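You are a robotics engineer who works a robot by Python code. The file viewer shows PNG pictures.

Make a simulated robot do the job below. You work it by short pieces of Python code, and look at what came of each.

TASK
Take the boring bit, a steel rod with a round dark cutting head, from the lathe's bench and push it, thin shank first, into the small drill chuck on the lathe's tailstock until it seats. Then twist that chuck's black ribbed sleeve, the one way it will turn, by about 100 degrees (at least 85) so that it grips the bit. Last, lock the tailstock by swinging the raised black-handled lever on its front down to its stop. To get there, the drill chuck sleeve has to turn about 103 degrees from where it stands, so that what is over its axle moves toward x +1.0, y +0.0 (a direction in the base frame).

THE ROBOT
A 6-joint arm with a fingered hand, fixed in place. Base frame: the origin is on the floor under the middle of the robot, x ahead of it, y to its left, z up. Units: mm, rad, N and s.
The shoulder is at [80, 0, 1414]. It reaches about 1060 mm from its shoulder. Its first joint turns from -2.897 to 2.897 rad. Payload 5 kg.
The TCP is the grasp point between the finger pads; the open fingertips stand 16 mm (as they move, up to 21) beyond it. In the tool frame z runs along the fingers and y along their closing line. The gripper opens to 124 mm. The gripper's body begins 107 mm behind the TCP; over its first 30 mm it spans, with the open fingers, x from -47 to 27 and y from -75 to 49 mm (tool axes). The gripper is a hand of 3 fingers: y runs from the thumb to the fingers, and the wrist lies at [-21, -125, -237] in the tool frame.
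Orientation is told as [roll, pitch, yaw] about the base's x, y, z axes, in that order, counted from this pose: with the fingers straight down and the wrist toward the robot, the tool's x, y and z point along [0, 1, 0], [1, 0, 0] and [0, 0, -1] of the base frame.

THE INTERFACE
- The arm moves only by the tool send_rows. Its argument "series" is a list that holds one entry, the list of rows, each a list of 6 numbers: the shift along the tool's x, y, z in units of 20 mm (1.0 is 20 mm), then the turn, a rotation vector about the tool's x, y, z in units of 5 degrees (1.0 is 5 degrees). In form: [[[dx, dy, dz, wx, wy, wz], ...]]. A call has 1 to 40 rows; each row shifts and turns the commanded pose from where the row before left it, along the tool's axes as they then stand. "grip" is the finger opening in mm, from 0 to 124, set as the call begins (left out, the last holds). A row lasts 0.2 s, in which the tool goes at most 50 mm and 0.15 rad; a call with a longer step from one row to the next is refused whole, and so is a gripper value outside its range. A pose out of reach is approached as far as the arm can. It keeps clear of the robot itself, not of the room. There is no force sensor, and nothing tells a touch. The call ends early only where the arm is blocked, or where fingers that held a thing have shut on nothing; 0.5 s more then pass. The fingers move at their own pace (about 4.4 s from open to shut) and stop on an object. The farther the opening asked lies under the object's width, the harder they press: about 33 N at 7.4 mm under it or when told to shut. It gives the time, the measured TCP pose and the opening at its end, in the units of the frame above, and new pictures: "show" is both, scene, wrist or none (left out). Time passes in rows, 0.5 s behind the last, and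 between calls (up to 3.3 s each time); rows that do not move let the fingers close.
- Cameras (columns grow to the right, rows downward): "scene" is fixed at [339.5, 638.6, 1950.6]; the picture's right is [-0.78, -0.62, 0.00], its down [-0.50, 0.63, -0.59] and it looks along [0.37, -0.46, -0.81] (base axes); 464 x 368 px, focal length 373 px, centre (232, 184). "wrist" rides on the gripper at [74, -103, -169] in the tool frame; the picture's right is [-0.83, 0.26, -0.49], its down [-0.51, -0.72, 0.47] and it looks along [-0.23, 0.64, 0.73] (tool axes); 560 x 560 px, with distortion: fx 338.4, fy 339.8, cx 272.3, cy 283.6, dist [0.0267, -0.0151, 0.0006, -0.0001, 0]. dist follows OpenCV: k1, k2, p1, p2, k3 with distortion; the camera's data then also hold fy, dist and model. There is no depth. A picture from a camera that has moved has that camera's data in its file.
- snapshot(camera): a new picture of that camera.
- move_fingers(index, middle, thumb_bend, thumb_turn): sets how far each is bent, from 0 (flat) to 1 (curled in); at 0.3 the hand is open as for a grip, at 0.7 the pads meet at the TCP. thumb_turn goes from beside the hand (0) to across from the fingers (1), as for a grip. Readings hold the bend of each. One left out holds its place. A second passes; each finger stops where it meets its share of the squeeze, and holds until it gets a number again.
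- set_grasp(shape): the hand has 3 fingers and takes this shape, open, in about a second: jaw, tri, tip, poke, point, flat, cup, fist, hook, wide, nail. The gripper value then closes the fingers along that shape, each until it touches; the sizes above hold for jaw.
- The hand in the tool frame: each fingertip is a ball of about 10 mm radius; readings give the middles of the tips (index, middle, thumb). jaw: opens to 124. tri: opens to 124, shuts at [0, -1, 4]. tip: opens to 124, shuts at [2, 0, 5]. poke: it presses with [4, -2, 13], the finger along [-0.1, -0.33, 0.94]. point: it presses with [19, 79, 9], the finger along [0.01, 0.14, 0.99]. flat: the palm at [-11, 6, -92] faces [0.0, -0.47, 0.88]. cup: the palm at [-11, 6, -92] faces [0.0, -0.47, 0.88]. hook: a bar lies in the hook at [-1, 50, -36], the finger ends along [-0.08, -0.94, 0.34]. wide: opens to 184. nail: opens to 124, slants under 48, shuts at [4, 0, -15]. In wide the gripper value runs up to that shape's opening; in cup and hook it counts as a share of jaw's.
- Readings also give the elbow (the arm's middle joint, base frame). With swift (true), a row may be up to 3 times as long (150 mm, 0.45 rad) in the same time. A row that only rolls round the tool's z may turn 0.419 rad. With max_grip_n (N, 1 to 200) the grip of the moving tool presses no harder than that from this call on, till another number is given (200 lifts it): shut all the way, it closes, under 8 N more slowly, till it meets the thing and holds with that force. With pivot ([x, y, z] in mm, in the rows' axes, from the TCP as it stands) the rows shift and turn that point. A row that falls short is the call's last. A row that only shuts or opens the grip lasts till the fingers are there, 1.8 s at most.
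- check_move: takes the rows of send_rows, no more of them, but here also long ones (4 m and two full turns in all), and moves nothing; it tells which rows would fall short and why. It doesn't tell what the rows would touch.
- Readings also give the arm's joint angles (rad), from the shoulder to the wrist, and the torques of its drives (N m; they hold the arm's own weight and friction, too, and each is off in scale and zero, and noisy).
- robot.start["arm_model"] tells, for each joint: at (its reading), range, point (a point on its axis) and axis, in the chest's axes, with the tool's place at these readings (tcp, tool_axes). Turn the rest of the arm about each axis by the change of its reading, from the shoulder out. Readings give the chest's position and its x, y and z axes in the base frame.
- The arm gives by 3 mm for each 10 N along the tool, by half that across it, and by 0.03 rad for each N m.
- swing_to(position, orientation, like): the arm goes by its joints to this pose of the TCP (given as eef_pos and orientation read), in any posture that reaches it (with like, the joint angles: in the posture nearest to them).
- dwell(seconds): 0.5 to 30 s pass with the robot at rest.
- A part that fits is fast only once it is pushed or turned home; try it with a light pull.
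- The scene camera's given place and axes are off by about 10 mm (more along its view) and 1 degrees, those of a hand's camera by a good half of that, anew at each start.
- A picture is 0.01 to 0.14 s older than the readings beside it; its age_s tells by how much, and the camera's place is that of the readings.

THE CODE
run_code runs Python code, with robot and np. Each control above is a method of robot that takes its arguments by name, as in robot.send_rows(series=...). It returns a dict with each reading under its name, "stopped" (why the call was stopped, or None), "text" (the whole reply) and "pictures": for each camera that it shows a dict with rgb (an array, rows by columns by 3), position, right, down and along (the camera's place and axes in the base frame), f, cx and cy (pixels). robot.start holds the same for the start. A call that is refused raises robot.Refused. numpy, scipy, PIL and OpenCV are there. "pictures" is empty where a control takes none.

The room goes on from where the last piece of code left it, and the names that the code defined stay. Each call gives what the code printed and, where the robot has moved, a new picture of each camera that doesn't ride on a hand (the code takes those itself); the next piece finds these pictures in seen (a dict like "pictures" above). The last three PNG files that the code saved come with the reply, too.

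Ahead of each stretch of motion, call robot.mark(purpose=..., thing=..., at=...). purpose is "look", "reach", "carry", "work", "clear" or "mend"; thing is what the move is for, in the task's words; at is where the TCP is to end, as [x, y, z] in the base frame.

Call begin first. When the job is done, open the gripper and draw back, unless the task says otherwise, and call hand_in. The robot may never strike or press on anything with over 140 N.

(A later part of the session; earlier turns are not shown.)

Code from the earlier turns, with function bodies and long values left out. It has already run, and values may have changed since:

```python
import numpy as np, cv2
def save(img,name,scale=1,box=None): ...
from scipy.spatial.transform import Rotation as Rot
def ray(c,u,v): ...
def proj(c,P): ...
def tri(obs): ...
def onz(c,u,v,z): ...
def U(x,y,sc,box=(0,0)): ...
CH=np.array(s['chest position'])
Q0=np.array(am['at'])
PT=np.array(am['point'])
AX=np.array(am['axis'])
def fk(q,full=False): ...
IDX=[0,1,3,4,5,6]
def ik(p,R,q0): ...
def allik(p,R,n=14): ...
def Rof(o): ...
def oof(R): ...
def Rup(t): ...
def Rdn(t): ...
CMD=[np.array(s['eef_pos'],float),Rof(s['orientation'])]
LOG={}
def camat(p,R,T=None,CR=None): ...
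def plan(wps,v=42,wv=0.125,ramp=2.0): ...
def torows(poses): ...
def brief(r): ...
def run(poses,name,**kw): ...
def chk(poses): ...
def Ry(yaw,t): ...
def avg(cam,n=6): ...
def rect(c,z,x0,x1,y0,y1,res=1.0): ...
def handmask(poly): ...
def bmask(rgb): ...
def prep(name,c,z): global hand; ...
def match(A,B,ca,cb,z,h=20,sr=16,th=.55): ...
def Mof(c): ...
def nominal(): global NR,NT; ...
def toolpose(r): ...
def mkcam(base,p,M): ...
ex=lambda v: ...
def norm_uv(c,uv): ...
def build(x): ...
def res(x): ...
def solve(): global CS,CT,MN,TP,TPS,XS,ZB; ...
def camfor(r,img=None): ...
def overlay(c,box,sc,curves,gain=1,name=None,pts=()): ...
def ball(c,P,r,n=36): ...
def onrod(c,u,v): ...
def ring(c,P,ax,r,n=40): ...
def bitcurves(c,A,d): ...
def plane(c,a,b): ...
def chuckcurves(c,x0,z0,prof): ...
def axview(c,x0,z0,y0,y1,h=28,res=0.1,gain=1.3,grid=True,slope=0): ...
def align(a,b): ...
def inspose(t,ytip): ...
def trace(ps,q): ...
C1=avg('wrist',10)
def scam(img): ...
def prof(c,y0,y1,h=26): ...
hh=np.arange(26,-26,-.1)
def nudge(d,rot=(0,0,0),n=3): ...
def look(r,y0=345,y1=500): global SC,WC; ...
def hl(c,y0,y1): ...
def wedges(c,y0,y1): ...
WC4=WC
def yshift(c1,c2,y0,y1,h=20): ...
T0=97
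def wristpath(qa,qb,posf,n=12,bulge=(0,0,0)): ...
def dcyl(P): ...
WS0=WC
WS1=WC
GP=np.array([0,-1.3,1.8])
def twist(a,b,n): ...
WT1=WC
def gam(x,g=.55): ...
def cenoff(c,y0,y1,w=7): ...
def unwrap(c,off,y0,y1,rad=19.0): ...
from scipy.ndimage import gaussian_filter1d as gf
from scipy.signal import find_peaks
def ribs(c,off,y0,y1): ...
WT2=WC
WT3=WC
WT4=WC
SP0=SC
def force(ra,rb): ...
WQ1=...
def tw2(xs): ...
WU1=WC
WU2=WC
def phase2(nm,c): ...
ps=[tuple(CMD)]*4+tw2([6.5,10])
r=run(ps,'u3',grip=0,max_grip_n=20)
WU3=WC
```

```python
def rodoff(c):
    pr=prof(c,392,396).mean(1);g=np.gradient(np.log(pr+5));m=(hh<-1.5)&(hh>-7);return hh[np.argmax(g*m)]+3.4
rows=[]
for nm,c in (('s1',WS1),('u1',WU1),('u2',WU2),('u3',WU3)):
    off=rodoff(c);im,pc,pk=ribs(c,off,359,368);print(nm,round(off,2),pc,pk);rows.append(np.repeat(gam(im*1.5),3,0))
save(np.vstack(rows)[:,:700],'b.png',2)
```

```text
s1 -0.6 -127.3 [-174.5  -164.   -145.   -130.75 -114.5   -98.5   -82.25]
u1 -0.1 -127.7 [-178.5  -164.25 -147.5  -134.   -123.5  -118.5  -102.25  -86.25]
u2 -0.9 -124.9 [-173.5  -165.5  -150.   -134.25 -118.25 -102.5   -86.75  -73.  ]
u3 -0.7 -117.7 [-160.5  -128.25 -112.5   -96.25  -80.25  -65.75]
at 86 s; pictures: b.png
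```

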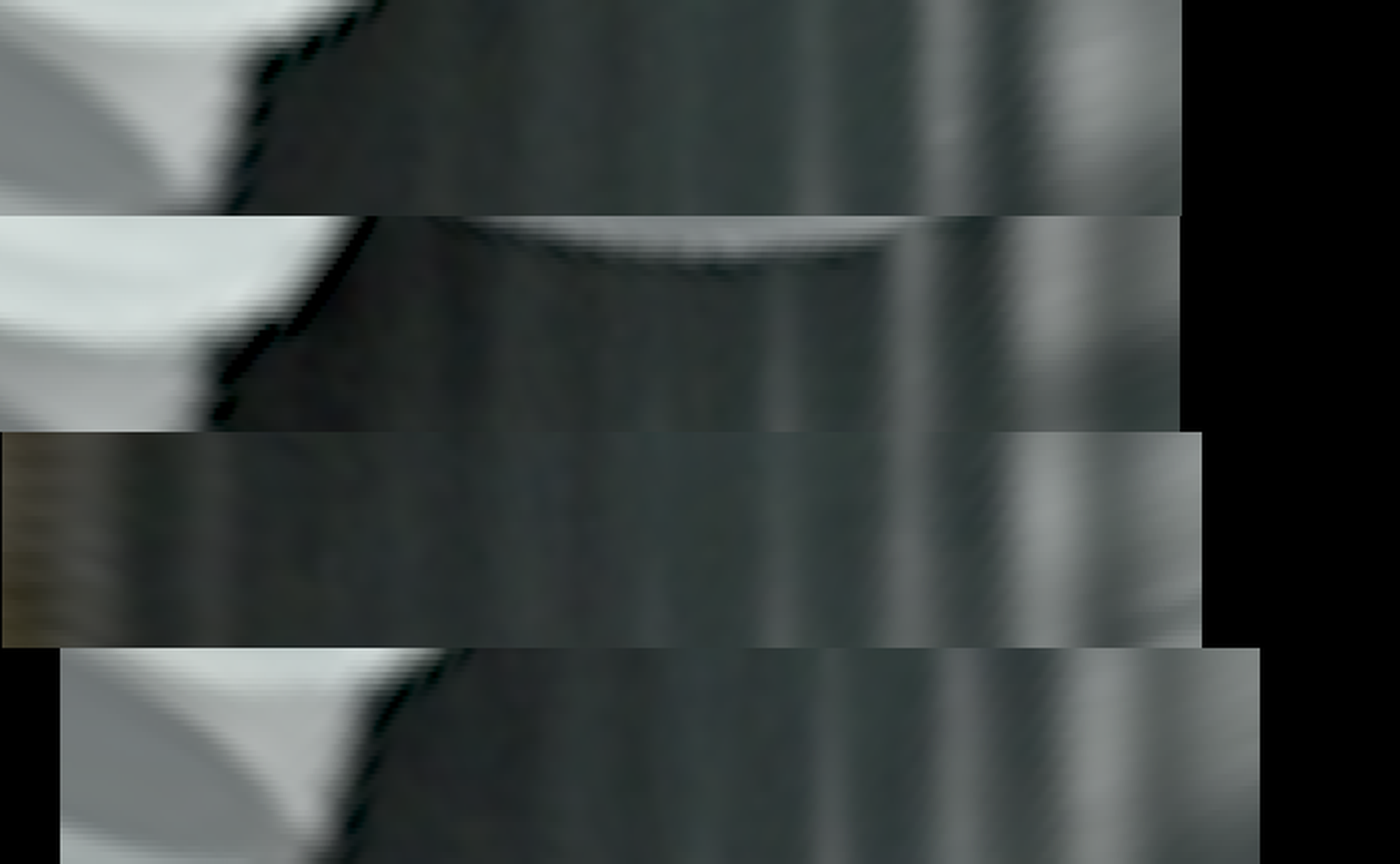

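```python
GP=np.array([0,-1.3,2.8])
ps=tw2(np.linspace(10,50,7)[1:])
robot.mark(purpose='work',thing='drill chuck sleeve',at=tw2([110])[0][0].tolist())
r=run(ps,'u4');look(r,310,465);WU4=WC
def topoff(c):
    pr=prof(c,352,360);g=np.linalg.norm(np.gradient(pr,axis=0),axis=1);i=45+np.argmax(g[45:80]);return hh[i]-19.8
for nm,c in (('t1',WT1),('u4',WU4)):
    off=topoff(c);im,pc,pk=ribs(c,off,359,368);print(nm,round(off,2),pc,pk)
save(np.hstack([gam(c['rgb'])[310:400,240:330] for c in (WU3,WU4)]),'w.png',8)
```

```text
stopped None t 88.0 pos [800.2, 363.5, 1205.7] cmd [ 797.87   364.656 1208.524] ori err deg [-0.347 -0.671 -0.035]
 width 31.0 bend [0.61, 0.6, 0.59, 1.0] tips [[8.3, 23.3, 4.6], [-15.2, 25.0, 4.7], [0.1, -28.4, 3.6]] 
 q [-0.639, 0.565, 0.0, 1.651, -0.82, -0.949, 0.621] tau [-3.72, 20.97, -0.26, 11.52, -0.34, 1.89, 0.06]
tool [ 800.012  363.284 1206.522]
t1 -0.0 -87.7 [-126.75 -112.75  -93.25  -78.    -62.25  -47.75]
u4 -0.7 -78.3 [-119.25  -94.5   -79.5   -64.25  -48.25  -35.75  -26.5 ]
at 88 s; pictures: scene, a.png, w.png
```

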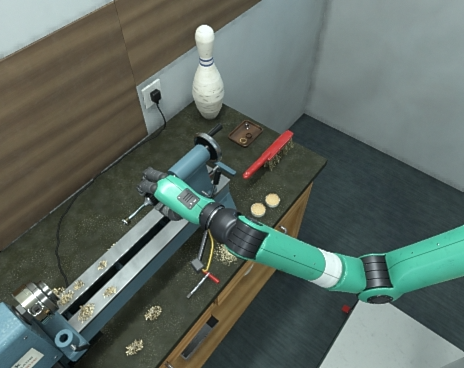

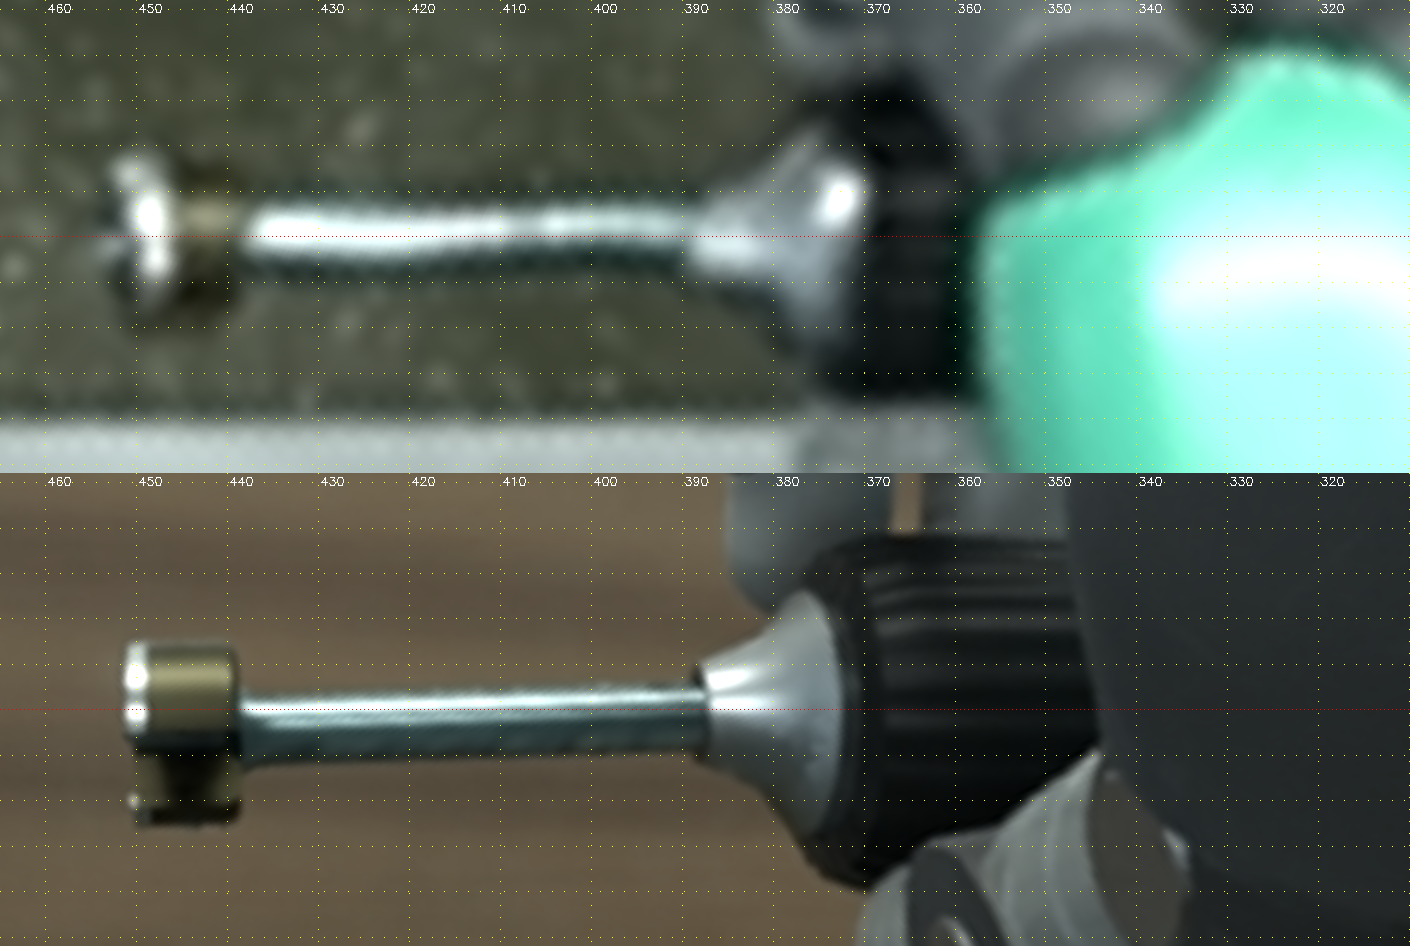

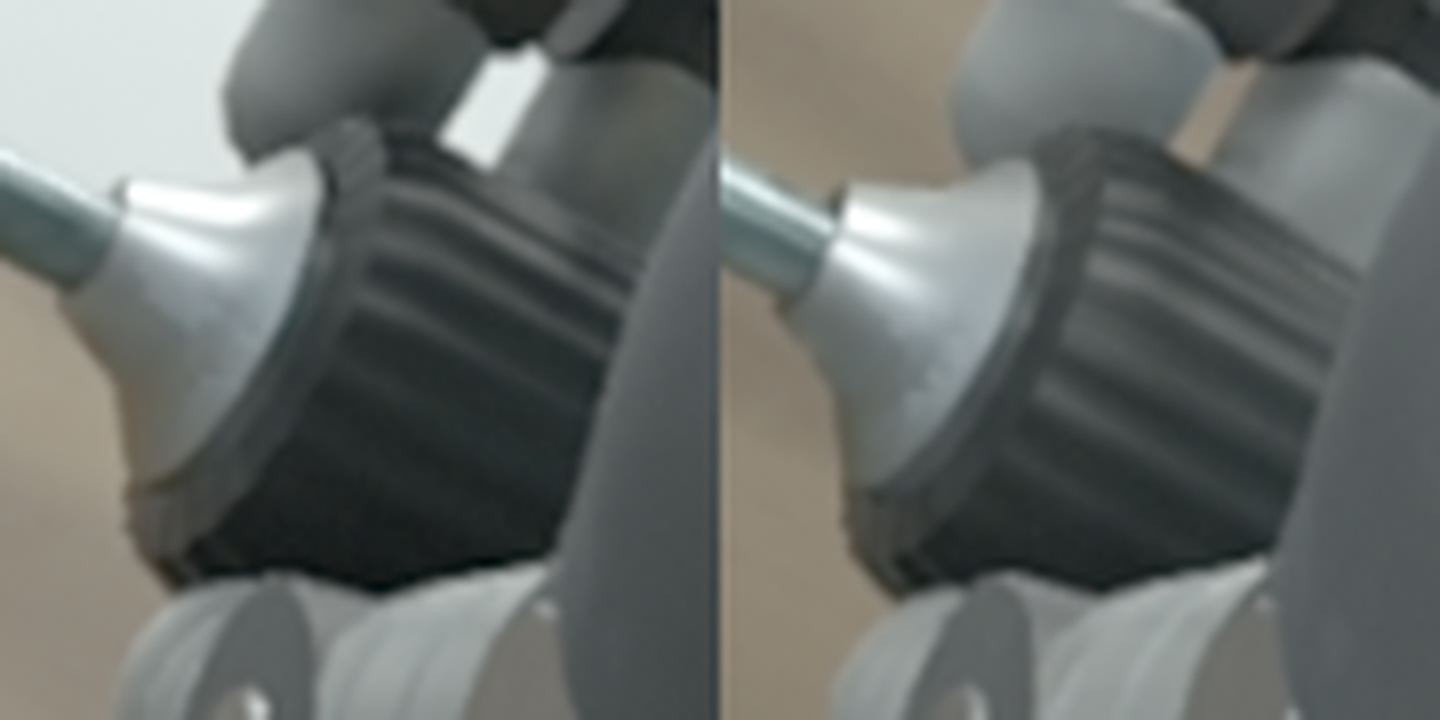

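```python
def dphase(ca,cb):
    out=[]
    for c in (ca,cb):
        ph,im,pc=unwrap(c,topoff(c),359,368);g=np.log(np.clip(im.mean((0,2)),0,None)+3);h=g-gf(g,30);h[(ph-pc<-28)|(ph-pc>50)]=0;out.append(h)
    sh=np.arange(-12,76);cc=np.array([np.dot(np.roll(out[0],k),out[1]) for k in sh])/np.linalg.norm(out[0])/np.linalg.norm(out[1])
    return [(sh[i]*.25,round(cc[i],2)) for i in find_peaks(cc)[0]],round(topoff(ca),1),round(topoff(cb),1)
r=run(tw2([55,61]),'u5',grip=0,max_grip_n=200);look(r,310,465);WU5=WC
print(dphase(WU4,WU5))
save(np.hstack([gam(c['rgb'])[310:400,240:330] for c in (WU4,WU5)]),'w.png',8)
```

```text
stopped None t 88.8 pos [801.7, 362.6, 1204.7] cmd [ 798.472  364.624 1208.619] ori err deg [ 0.    -0.727  0.   ]
 width 27.7 bend [0.62, 0.61, 0.59, 1.0] tips [[9.1, 22.9, 3.6], [-15.1, 24.5, 4.0], [1.5, -28.6, 4.2]] 
 q [-0.618, 0.656, 0.0, 1.632, -0.654, -1.15, 0.499] tau [-4.63, 23.1, -0.33, 12.53, -0.04, 1.5, 0.05]
tool [ 800.932  362.671 1205.214]
([(np.float64(3.0), np.float32(0.73)), (np.float64(17.25), np.float32(0.58))], np.float64(-0.7), np.float64(-1.1))
at 89 s; pictures: scene, a.png, w.png
```

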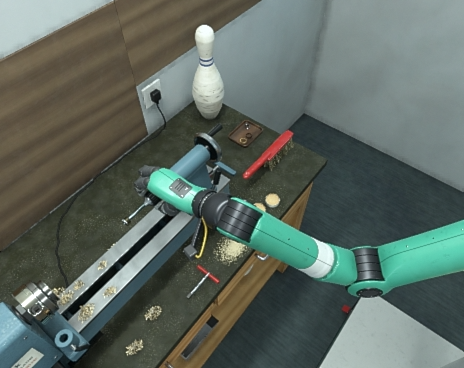

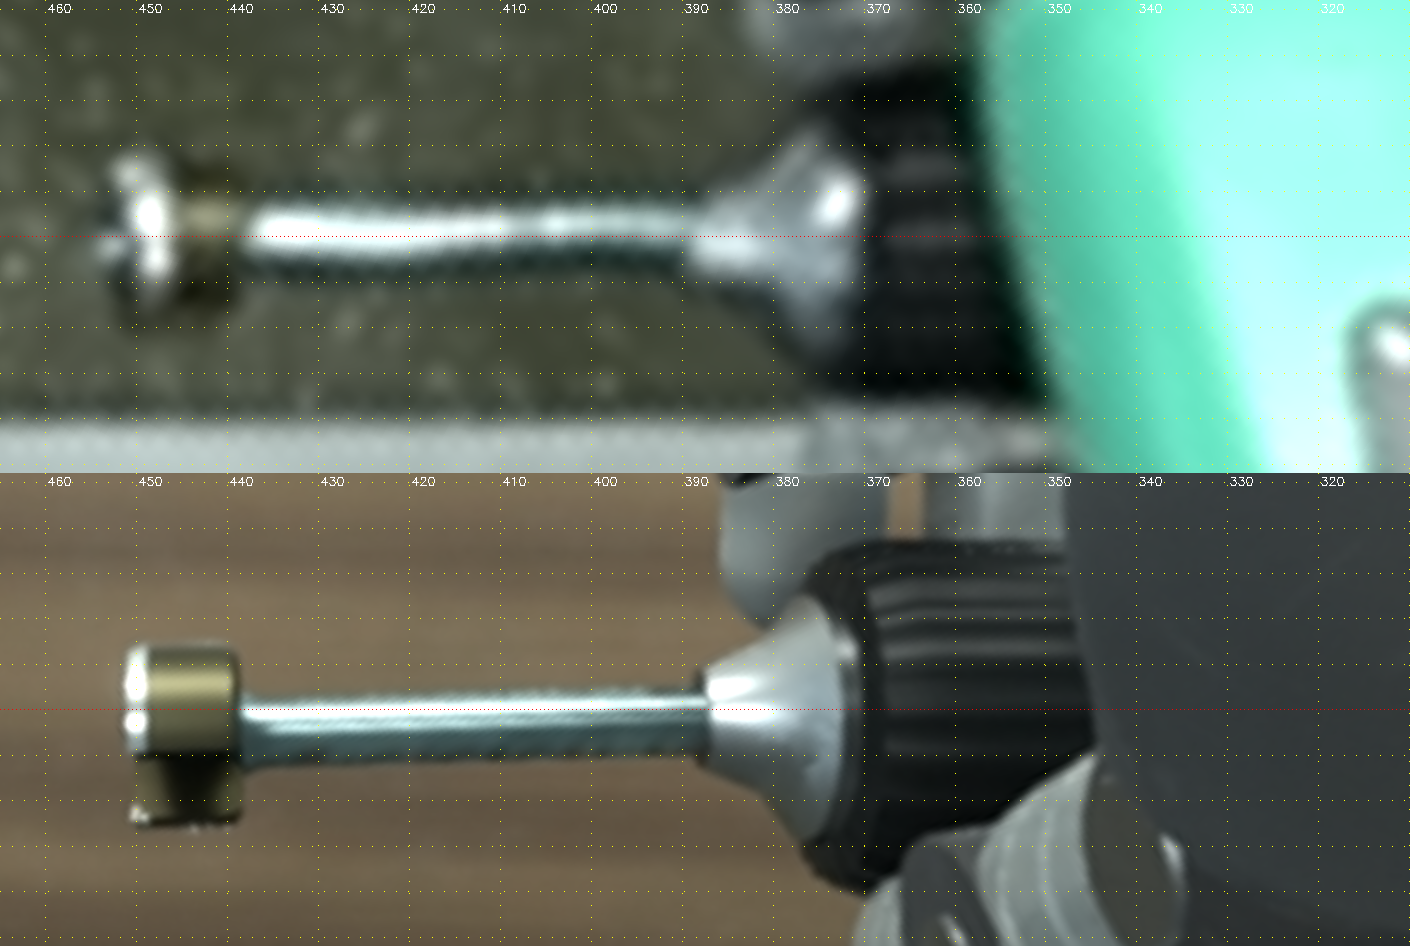

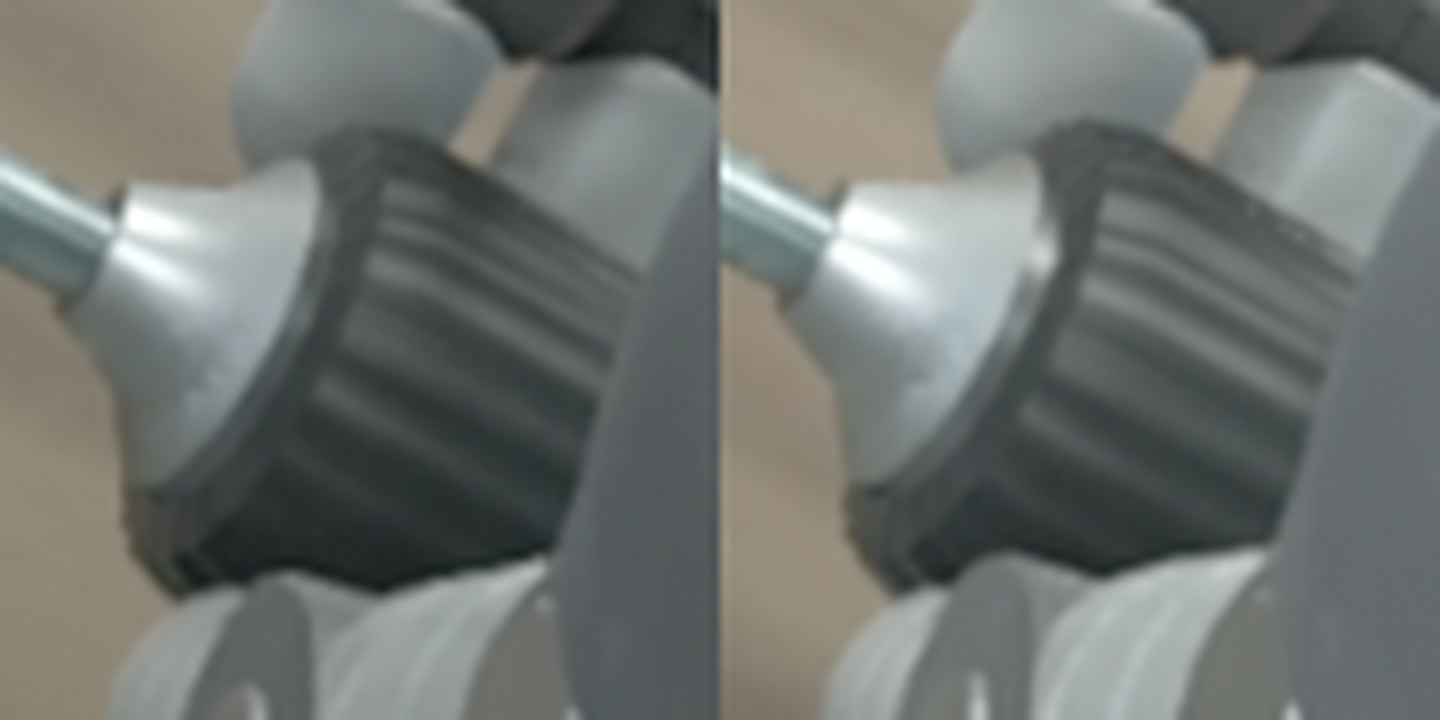

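```python
r=run(tw2([64.5,68]),'u6');look(r,310,465);WU6=WC
print(dphase(WU5,WU6),dphase(WT2,WU6),dphase(WQ1,WU6),dphase(WT1,WU6))
save(np.hstack([gam(c['rgb'])[310:400,240:330] for c in (WU5,WU6)]),'w.png',8)
```

```text
stopped None t 89.6 pos [802.2, 363.9, 1201.7] cmd [ 798.867  364.604 1208.621] ori err deg [-0.298 -0.566  0.176]
 width 26.9 bend [0.61, 0.61, 0.6, 1.0] tips [[8.9, 24.9, 4.8], [-15.8, 24.1, 4.7], [0.3, -25.9, 4.2]] 
 q [-0.602, 0.723, 0.0, 1.59, -0.572, -1.279, 0.445] tau [-4.1, 27.9, -0.46, 15.32, -0.74, 2.48, -0.01]
tool [ 802.302  363.856 1202.842]
([(np.float64(2.25), np.float32(0.81)), (np.float64(16.75), np.float32(0.35))], np.float64(-1.1), np.float64(0.1)) ([(np.float64(-0.75), np.float32(0.34))], np.float64(0.8), np.float64(0.1)) ([(np.float64(1.25), np.float32(0.07)), (np.float64(12.25), np.float32(0.11))], np.float64(0.1), np.float64(0.1)) ([(np.float64(3.75), np.float32(0.48))], np.float64(-0.0), np.float64(0.1))
at 90 s; pictures: scene, a.png, w.png
```

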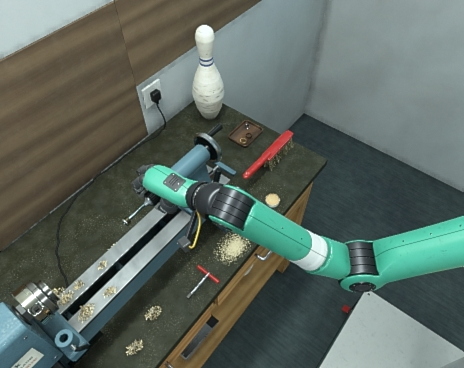

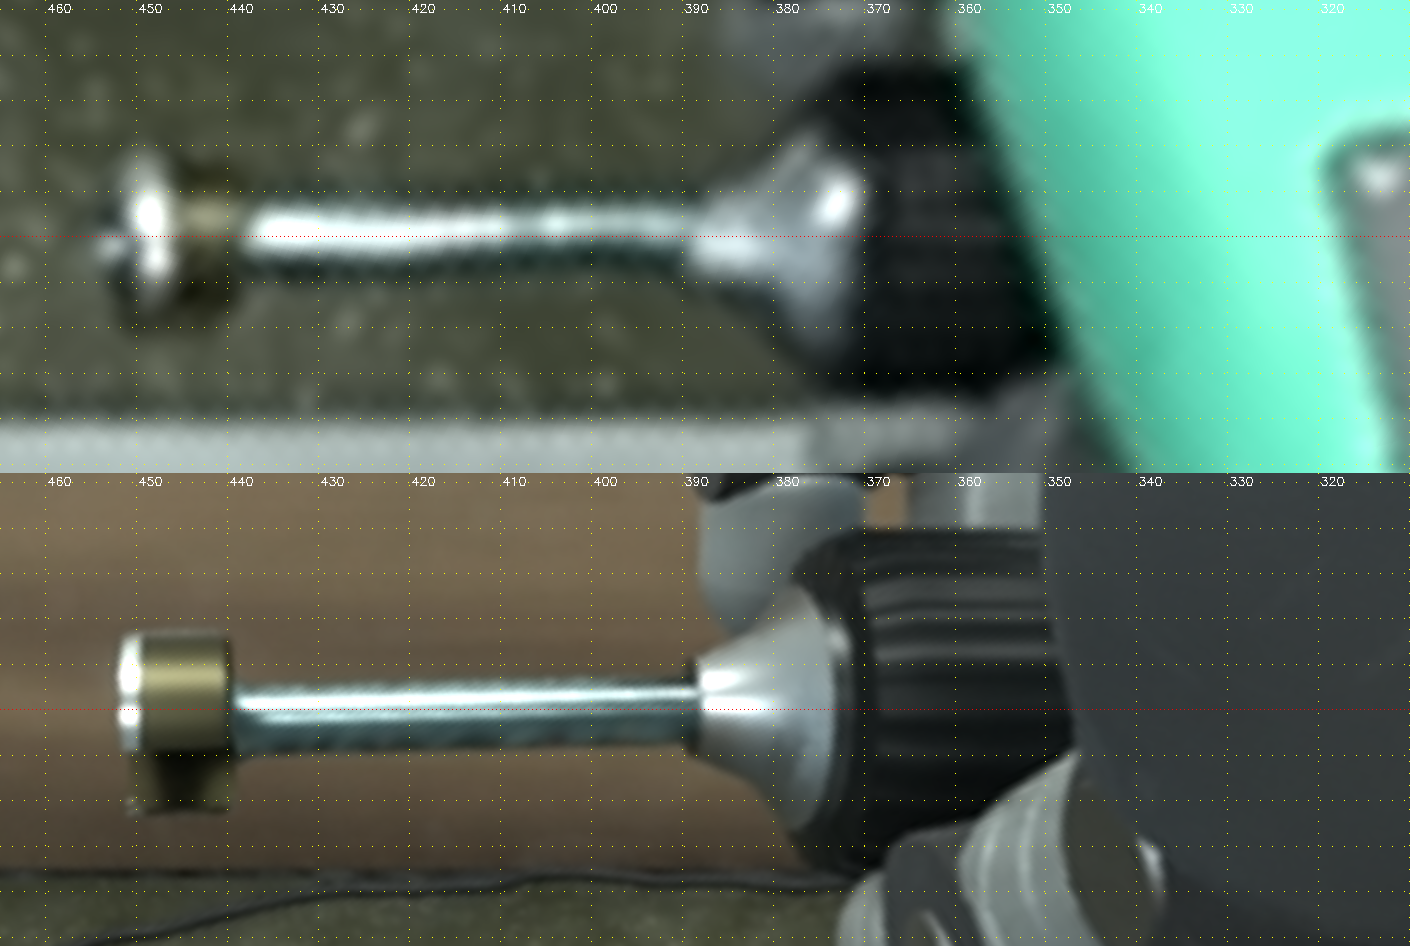

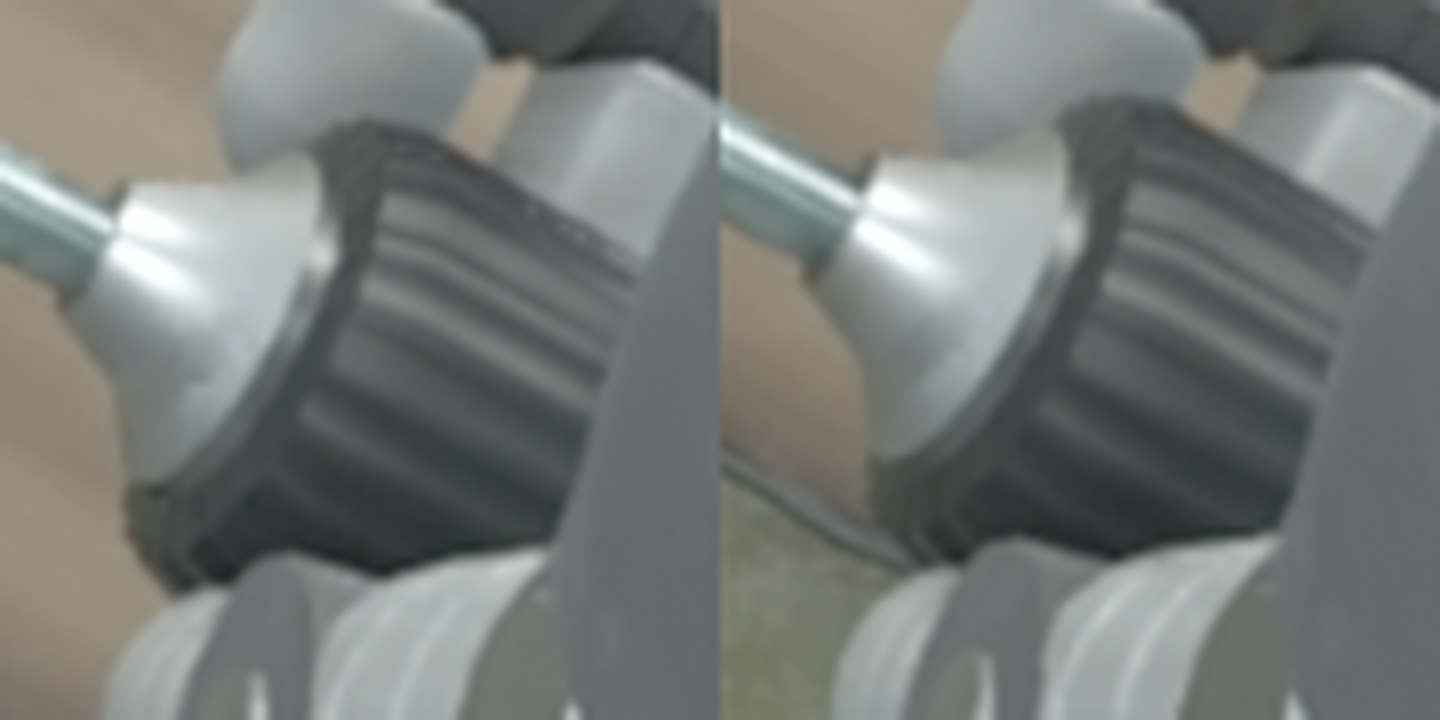

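```python
WU6=camfor(LOG['u6'],avg('wrist',40))
from scipy.ndimage import gaussian_filter as gf2
rows=[]
for nm,c,y0 in (('c1',camfor(LOG['c1'],C1),349),('c4',WC4,349),('t1',WT1,346),('t2',WT2,346),('t4',WT4,346),('q1',WQ1,345),('u4',WU4,345),('u6',WU6,345)):
    off=-1.9 if nm[0]=='c' else topoff(c)
    ph,im,pc=unwrap(c,off,y0,y0+32);g=np.log(np.clip(im.mean(2),0,None)+5);h=g-gf(g,10,axis=0)
    rows.append(np.clip(128+900*gf2(h,1.5),0,255))
save(np.vstack(rows),'a.png',1.2)
# gravity model from free poses, then wrench at the sleeve
def axes(q):
    R=np.eye(3);t=np.zeros(3);A=[];P=[];RS=[];TS=[]
    for i in range(7):
        P.append(R@PT[i]+t+CH);A.append(R@AX[i])
        if i!=2:
            Ri=Rot.from_rotvec(AX[i]/np.linalg.norm(AX[i])*(q[i]-Q0[i])).as_matrix();t=t+R@(PT[i]-Ri@PT[i]);R=R@Ri
        RS.append(R);TS.append(t)
    return np.array(A),np.array(P),RS,TS
def greg(q,j):
    A,P,RS,TS=axes(q);row=[1.]
    com={1:(PT[1]+PT[3])/2,3:(PT[3]+PT[5])/2,4:PT[5],5:PT[5]+AX[6]*100}
    for i,c_ in com.items():
        if i>=j: row.append(A[j]@np.cross((RS[i]@c_+TS[i]+CH-P[j])/1e3,[0,0,9.81]))
    return row
free=['start','v1','v2','v3','l1','n0','n1','l2','c1','c2','o1','f1','s0','p0','q0','q1','u2']
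GC={}
for j in IDX:
    X=np.array([greg(LOG[k]['joint angles'],j) for k in free]);y=np.array([LOG[k]['joint torques'][j] for k in free])
    GC[j]=np.linalg.solve(X.T@X+1e-3*np.eye(X.shape[1]),X.T@y);GC[j,'sd']=np.std(X@GC[j]-y)
print([round(GC[j,'sd'],2) for j in IDX])
def wrench(r,ax=(0,1,0),at=None):
    q=r['joint angles'];A,P,_,_=axes(q);c_=np.array([800,361,1206.]) if at is None else np.array(at)
    tau=np.array([r['joint torques'][j]-np.dot(greg(q,j),GC[j]) for j in IDX]);sd=np.array([GC[j,'sd'] for j in IDX])
    J=np.array([np.r_[np.cross(A[j],(c_-P[j])/1e3),A[j]@ax] for j in IDX])/sd[:,None]
    x=np.linalg.lstsq(J,tau/sd,rcond=None)[0];return x.round(2),np.linalg.norm(J@x-tau/sd).round(1)
for k in ('s1','t1','t2','t3','t4','u1','u3','u4','u5','u6'): print(k,wrench(LOG[k]))
```

```text
[np.float64(0.35), np.float64(0.4), np.float64(0.32), np.float64(0.13), np.float64(0.12), np.float64(0.13)]
s1 (array([-0.87,  0.44, -1.19, -0.33]), np.float64(3.0))
t1 (array([-3.15,  1.48,  0.92, -0.14]), np.float64(1.2))
t2 (array([-2.37, -0.49,  1.85, -0.13]), np.float64(2.2))
t3 (array([-2.34, -1.41,  3.88, -0.47]), np.float64(3.4))
t4 (array([ 3.59, -0.74,  4.78,  0.4 ]), np.float64(2.1))
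u1 (array([-57.77,  -1.8 ,   9.52,   0.78]), np.float64(12.1))
u3 (array([ 0.07, -0.24, -1.88,  0.36]), np.float64(1.3))
u4 (array([-6.11,  1.56, -1.3 ,  0.42]), np.float64(1.8))
u5 (array([-10.27,   0.86,   1.37,   0.72]), np.float64(1.3))
u6 (array([-11.79,  -0.53,   6.11,  -0.09]), np.float64(0.6))
at 90 s; pictures: a.png
```

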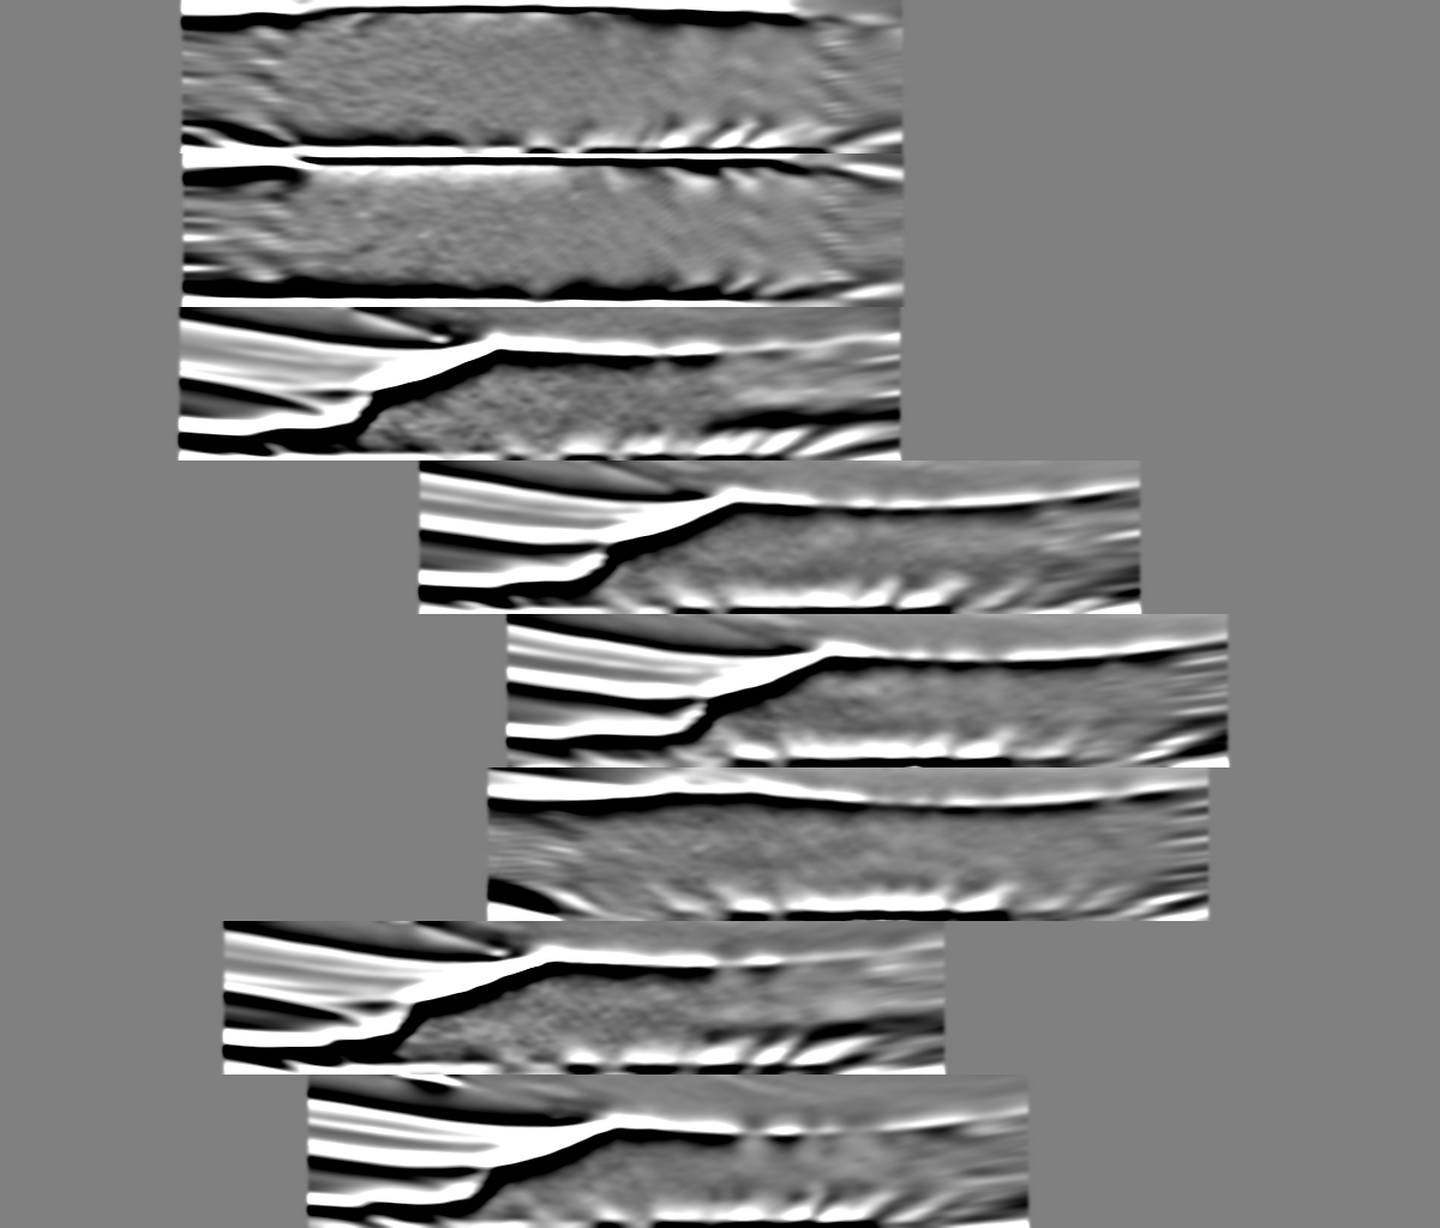

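```python
def tex(c,y0,off,lo=13,hi=24):
    ph,im,pc=unwrap(c,off,y0+lo,y0+hi);g=np.log(np.clip(im.mean(2),0,None)+5)
    yy=np.linspace(-1,1,g.shape[0]);V=np.vander(yy,3);h=g-V@np.linalg.lstsq(V,g,rcond=None)[0]
    h=gf2(h,(1,3));m=((ph-pc)>-25)&((ph-pc)<42);h=h/np.sqrt(gf((h**2).mean(0),20)+1e-9);return h*m,m
TX={nm:tex(c,y0,-1.9 if nm[0]=='c' else topoff(c)) for nm,c,y0 in (('c1',camfor(LOG['c1'],C1),349),('c4',WC4,349.5),('t1',WT1,346.3),('t2',WT2,346),('t3',WT3,345.8),('t4',WT4,345.3),('q1',WQ1,344.2),('u4',WU4,344.2),('u5',WU5,344.2),('u6',WU6,345))}
def xc(a,b):
    (A,ma),(B,mb)=TX[a],TX[b];out=[]
    for k in range(-400,480,2):
        m=np.roll(ma,k)&mb
        if m.sum()<100: continue
        x=np.roll(A,k,1)[:,m];y=B[:,m];out.append((k/4,(x*y).sum()/np.linalg.norm(x)/np.linalg.norm(y)*np.sqrt(m.sum()/268)))
    out=np.array(out);pk=find_peaks(out[:,1])[0];pk=pk[np.argsort(-out[pk,1])][:4];return out[pk].round(2).tolist()
for a,b in (('c1','c4'),('c4','t1'),('t1','t2'),('t2','t3'),('t2','t4'),('t2','q1'),('t4','q1'),('u5','u6'),('t2','u6'),('t4','u6'),('q1','u6'),('c4','u6')): print(a,b,xc(a,b))
```

```text
c1 c4 [[1.5, 0.19], [-25.0, 0.18], [18.0, 0.13], [38.0, 0.08]]
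c4 t1 [[-23.0, 0.24], [34.0, 0.17], [17.5, 0.17], [2.0, 0.16]]
t1 t2 [[50.0, 0.35], [67.5, 0.26], [35.0, 0.25], [60.5, 0.24]]
t2 t3 [[-3.5, 0.27], [17.0, 0.16], [39.0, 0.03], [51.5, 0.02]]
t2 t4 [[9.5, 0.45], [34.5, 0.14], [-18.5, 0.13], [21.5, 0.05]]
t2 q1 [[43.0, 0.17], [-10.0, 0.05], [25.0, 0.03], [18.5, 0.01]]
t4 q1 [[-11.5, 0.32], [16.5, 0.3], [-44.5, 0.25], [-18.5, 0.17]]
u5 u6 [[3.0, 0.42], [-15.5, 0.08], [25.5, 0.07], [19.5, 0.03]]
t2 u6 [[-20.0, 0.34], [-44.0, 0.32], [-29.5, 0.31], [-5.0, 0.12]]
t4 u6 [[-41.0, 0.41], [-15.0, 0.32], [-55.0, 0.1], [-51.0, 0.1]]
q1 u6 [[-3.0, 0.3], [-29.0, 0.22], [-60.5, 0.17], [-74.0, 0.08]]
c4 u6 [[66.5, 0.25], [35.0, 0.24], [19.5, 0.12], [-7.5, 0.1]]
at 90 s; pictures: none, as the robot has not moved
```

```python
GP=np.array([0,-1.0,3.5]);PIV=np.array([798.8,358,1206.3])
pn,Rn=twist(0,68,1)[0];p0=CMD[0]
robot.mark(purpose='mend',thing='drill chuck sleeve (regrip at its middle)',at=pn.tolist())
r=run([(p0,Rn)]*3+[((p0+pn)/2,Rn),(pn,Rn)],'w0',grip=46,max_grip_n=22);look(r,310,465);WW0=WC;SW0=SC
print(dphase(WU6,WW0),'wheel',yshift(SP0,SW0,150,200))
r_=robot.move_fingers(index=0.72,thumb_bend=0.72);brief(r_)
r_['pictures']={'wrist':robot.snapshot(camera='wrist')['pictures']['wrist']};LOG['w1']=r_
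look(r_,310,465);WW1=WC;print(dphase(WW0,WW1))
save(np.hstack([gam(c['rgb'])[310:400,235:325] for c in (WW0,WW1)]),'w.png',8)
```

```text
stopped None t 91.8 pos [798.6, 356.3, 1209.4] cmd [ 797.978  358.    1209.846] ori err deg [-0.15  -0.107  0.203]
 width 48.3 bend [0.55, 0.55, 0.53, 1.0] tips [[7.8, 32.4, 5.3], [-15.6, 32.9, 4.7], [0.1, -34.1, 3.1]] 
 q [-0.595, 0.724, 0.0, 1.613, -0.559, -1.306, 0.428] tau [-0.12, 25.27, 0.21, 11.15, -0.86, 2.55, 0.09]
tool [ 798.802  356.094 1209.406]
([(np.float64(0.0), np.float32(0.85)), (np.float64(14.25), np.float32(0.33))], np.float64(0.1), np.float64(-0.2)) wheel (np.float64(-1.8), 1.0)
stopped None t 93.0 pos [795.2, 358.2, 1208.6] cmd [ 797.978  358.    1209.846] ori err deg [ 0.05   0.237 -0.03 ]
 width 39.5 bend [0.55, 0.55, 0.65, 1.0] tips [[11.3, 27.7, 7.7], [-15.6, 32.9, 4.7], [-2.3, -24.3, 6.4]] 
 q [-0.6, 0.723, 0.0, 1.618, -0.562, -1.312, 0.433] tau [5.72, 27.54, -0.08, 11.15, -2.27, 4.8, -0.04]
tool [ 794.933  358.281 1208.863]
([(np.float64(0.0), np.float32(0.9)), (np.float64(14.75), np.float32(0.27))], np.float64(-0.2), np.float64(-0.5))
at 93 s; pictures: scene, a.png, w.png
```

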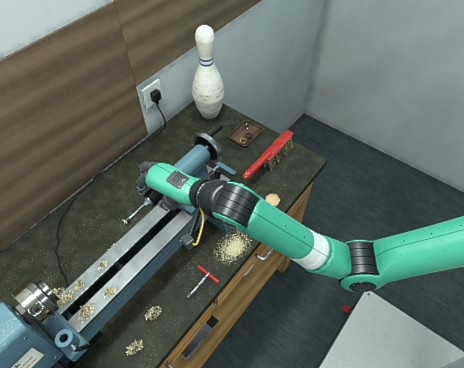

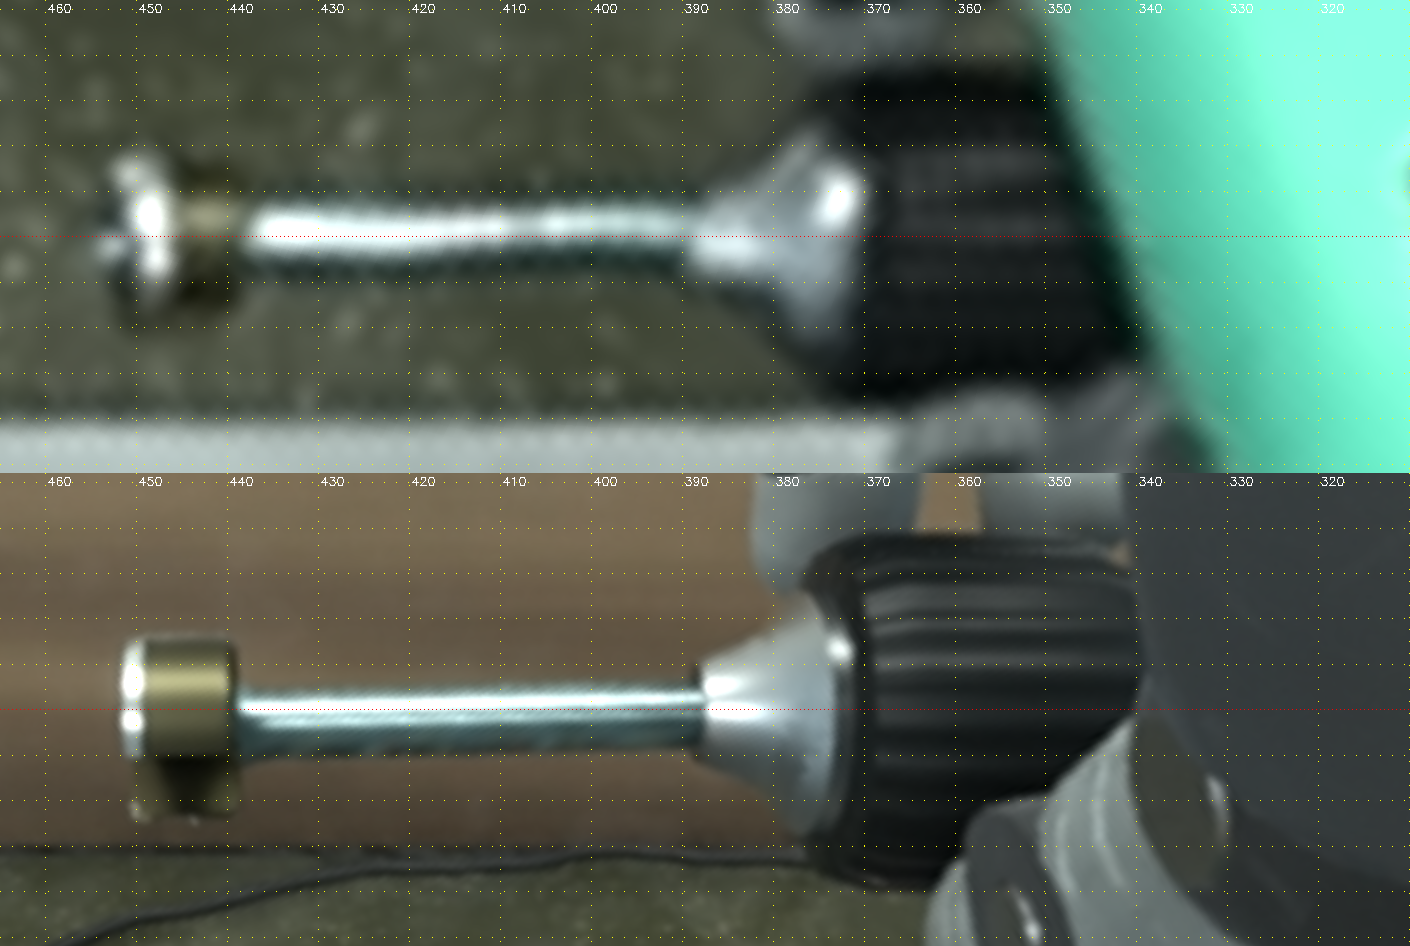

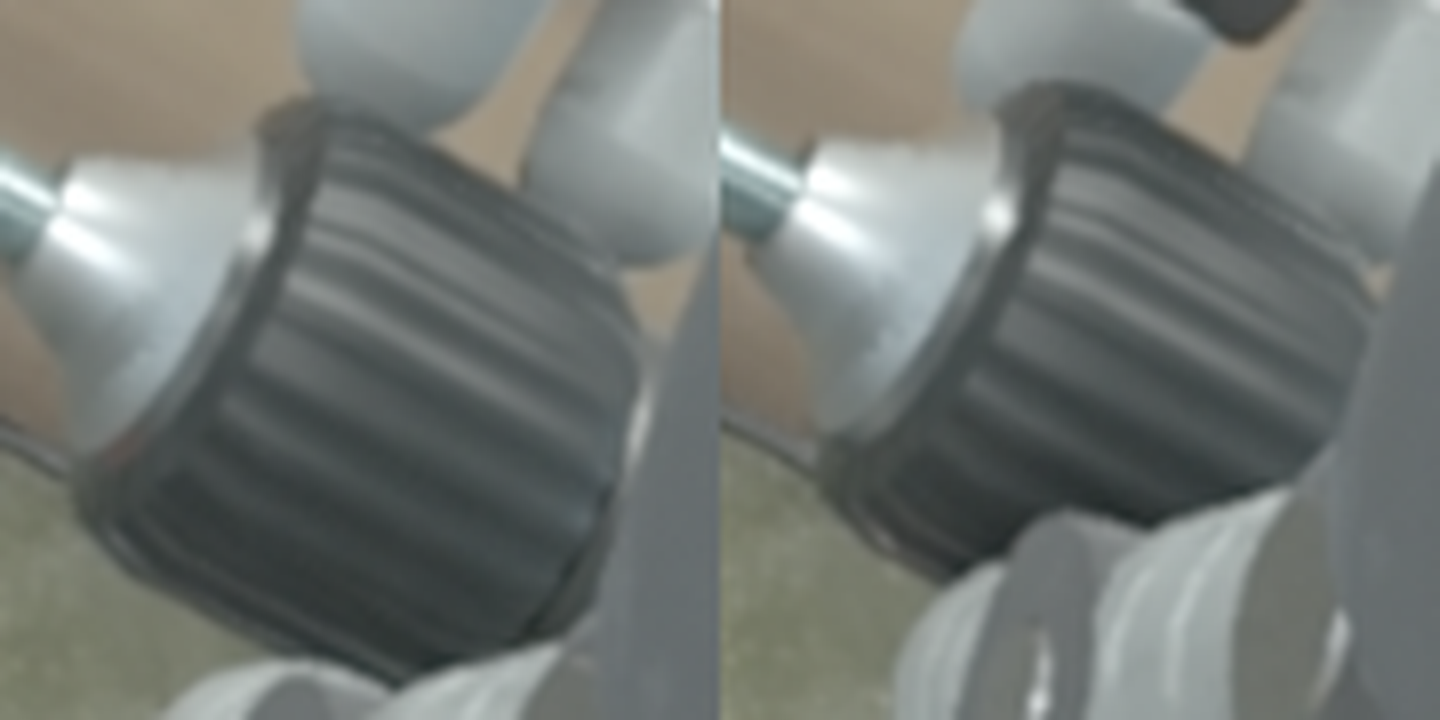

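```python
ps=twist(68,78,2)
robot.mark(purpose='work',thing='drill chuck sleeve',at=ps[-1][0].tolist())
r=run(ps,'w2');look(r,310,465);WW2=WC;print(dphase(WW1,WW2),wrench(LOG['w1']),wrench(r))
save(np.hstack([gam(c['rgb'])[310:400,235:325] for c in (WW1,WW2)]),'w.png',8)
```

```text
stopped None t 93.8 pos [795.5, 357.4, 1205.6] cmd [ 798.606  358.    1209.935] ori err deg [0.    0.092 0.   ]
 width 39.3 bend [0.55, 0.55, 0.66, 1.0] tips [[11.1, 29.4, 8.1], [-15.6, 32.9, 4.7], [-2.1, -23.9, 6.9]] 
 q [-0.574, 0.822, 0.0, 1.527, -0.468, -1.47, 0.4] tau [5.7, 29.84, 0.11, 13.04, -2.22, 4.95, -0.13]
tool [ 795.182  358.313 1206.381]
([(np.float64(0.0), np.float32(0.63)), (np.float64(14.75), np.float32(0.65))], np.float64(-0.5), np.float64(-1.0)) (array([14.02, -0.8 ,  0.25, -0.4 ]), np.float64(1.5)) (array([10.69, -1.86,  2.81, -0.4 ]), np.float64(4.1))
at 94 s; pictures: scene, a.png, w.png
```

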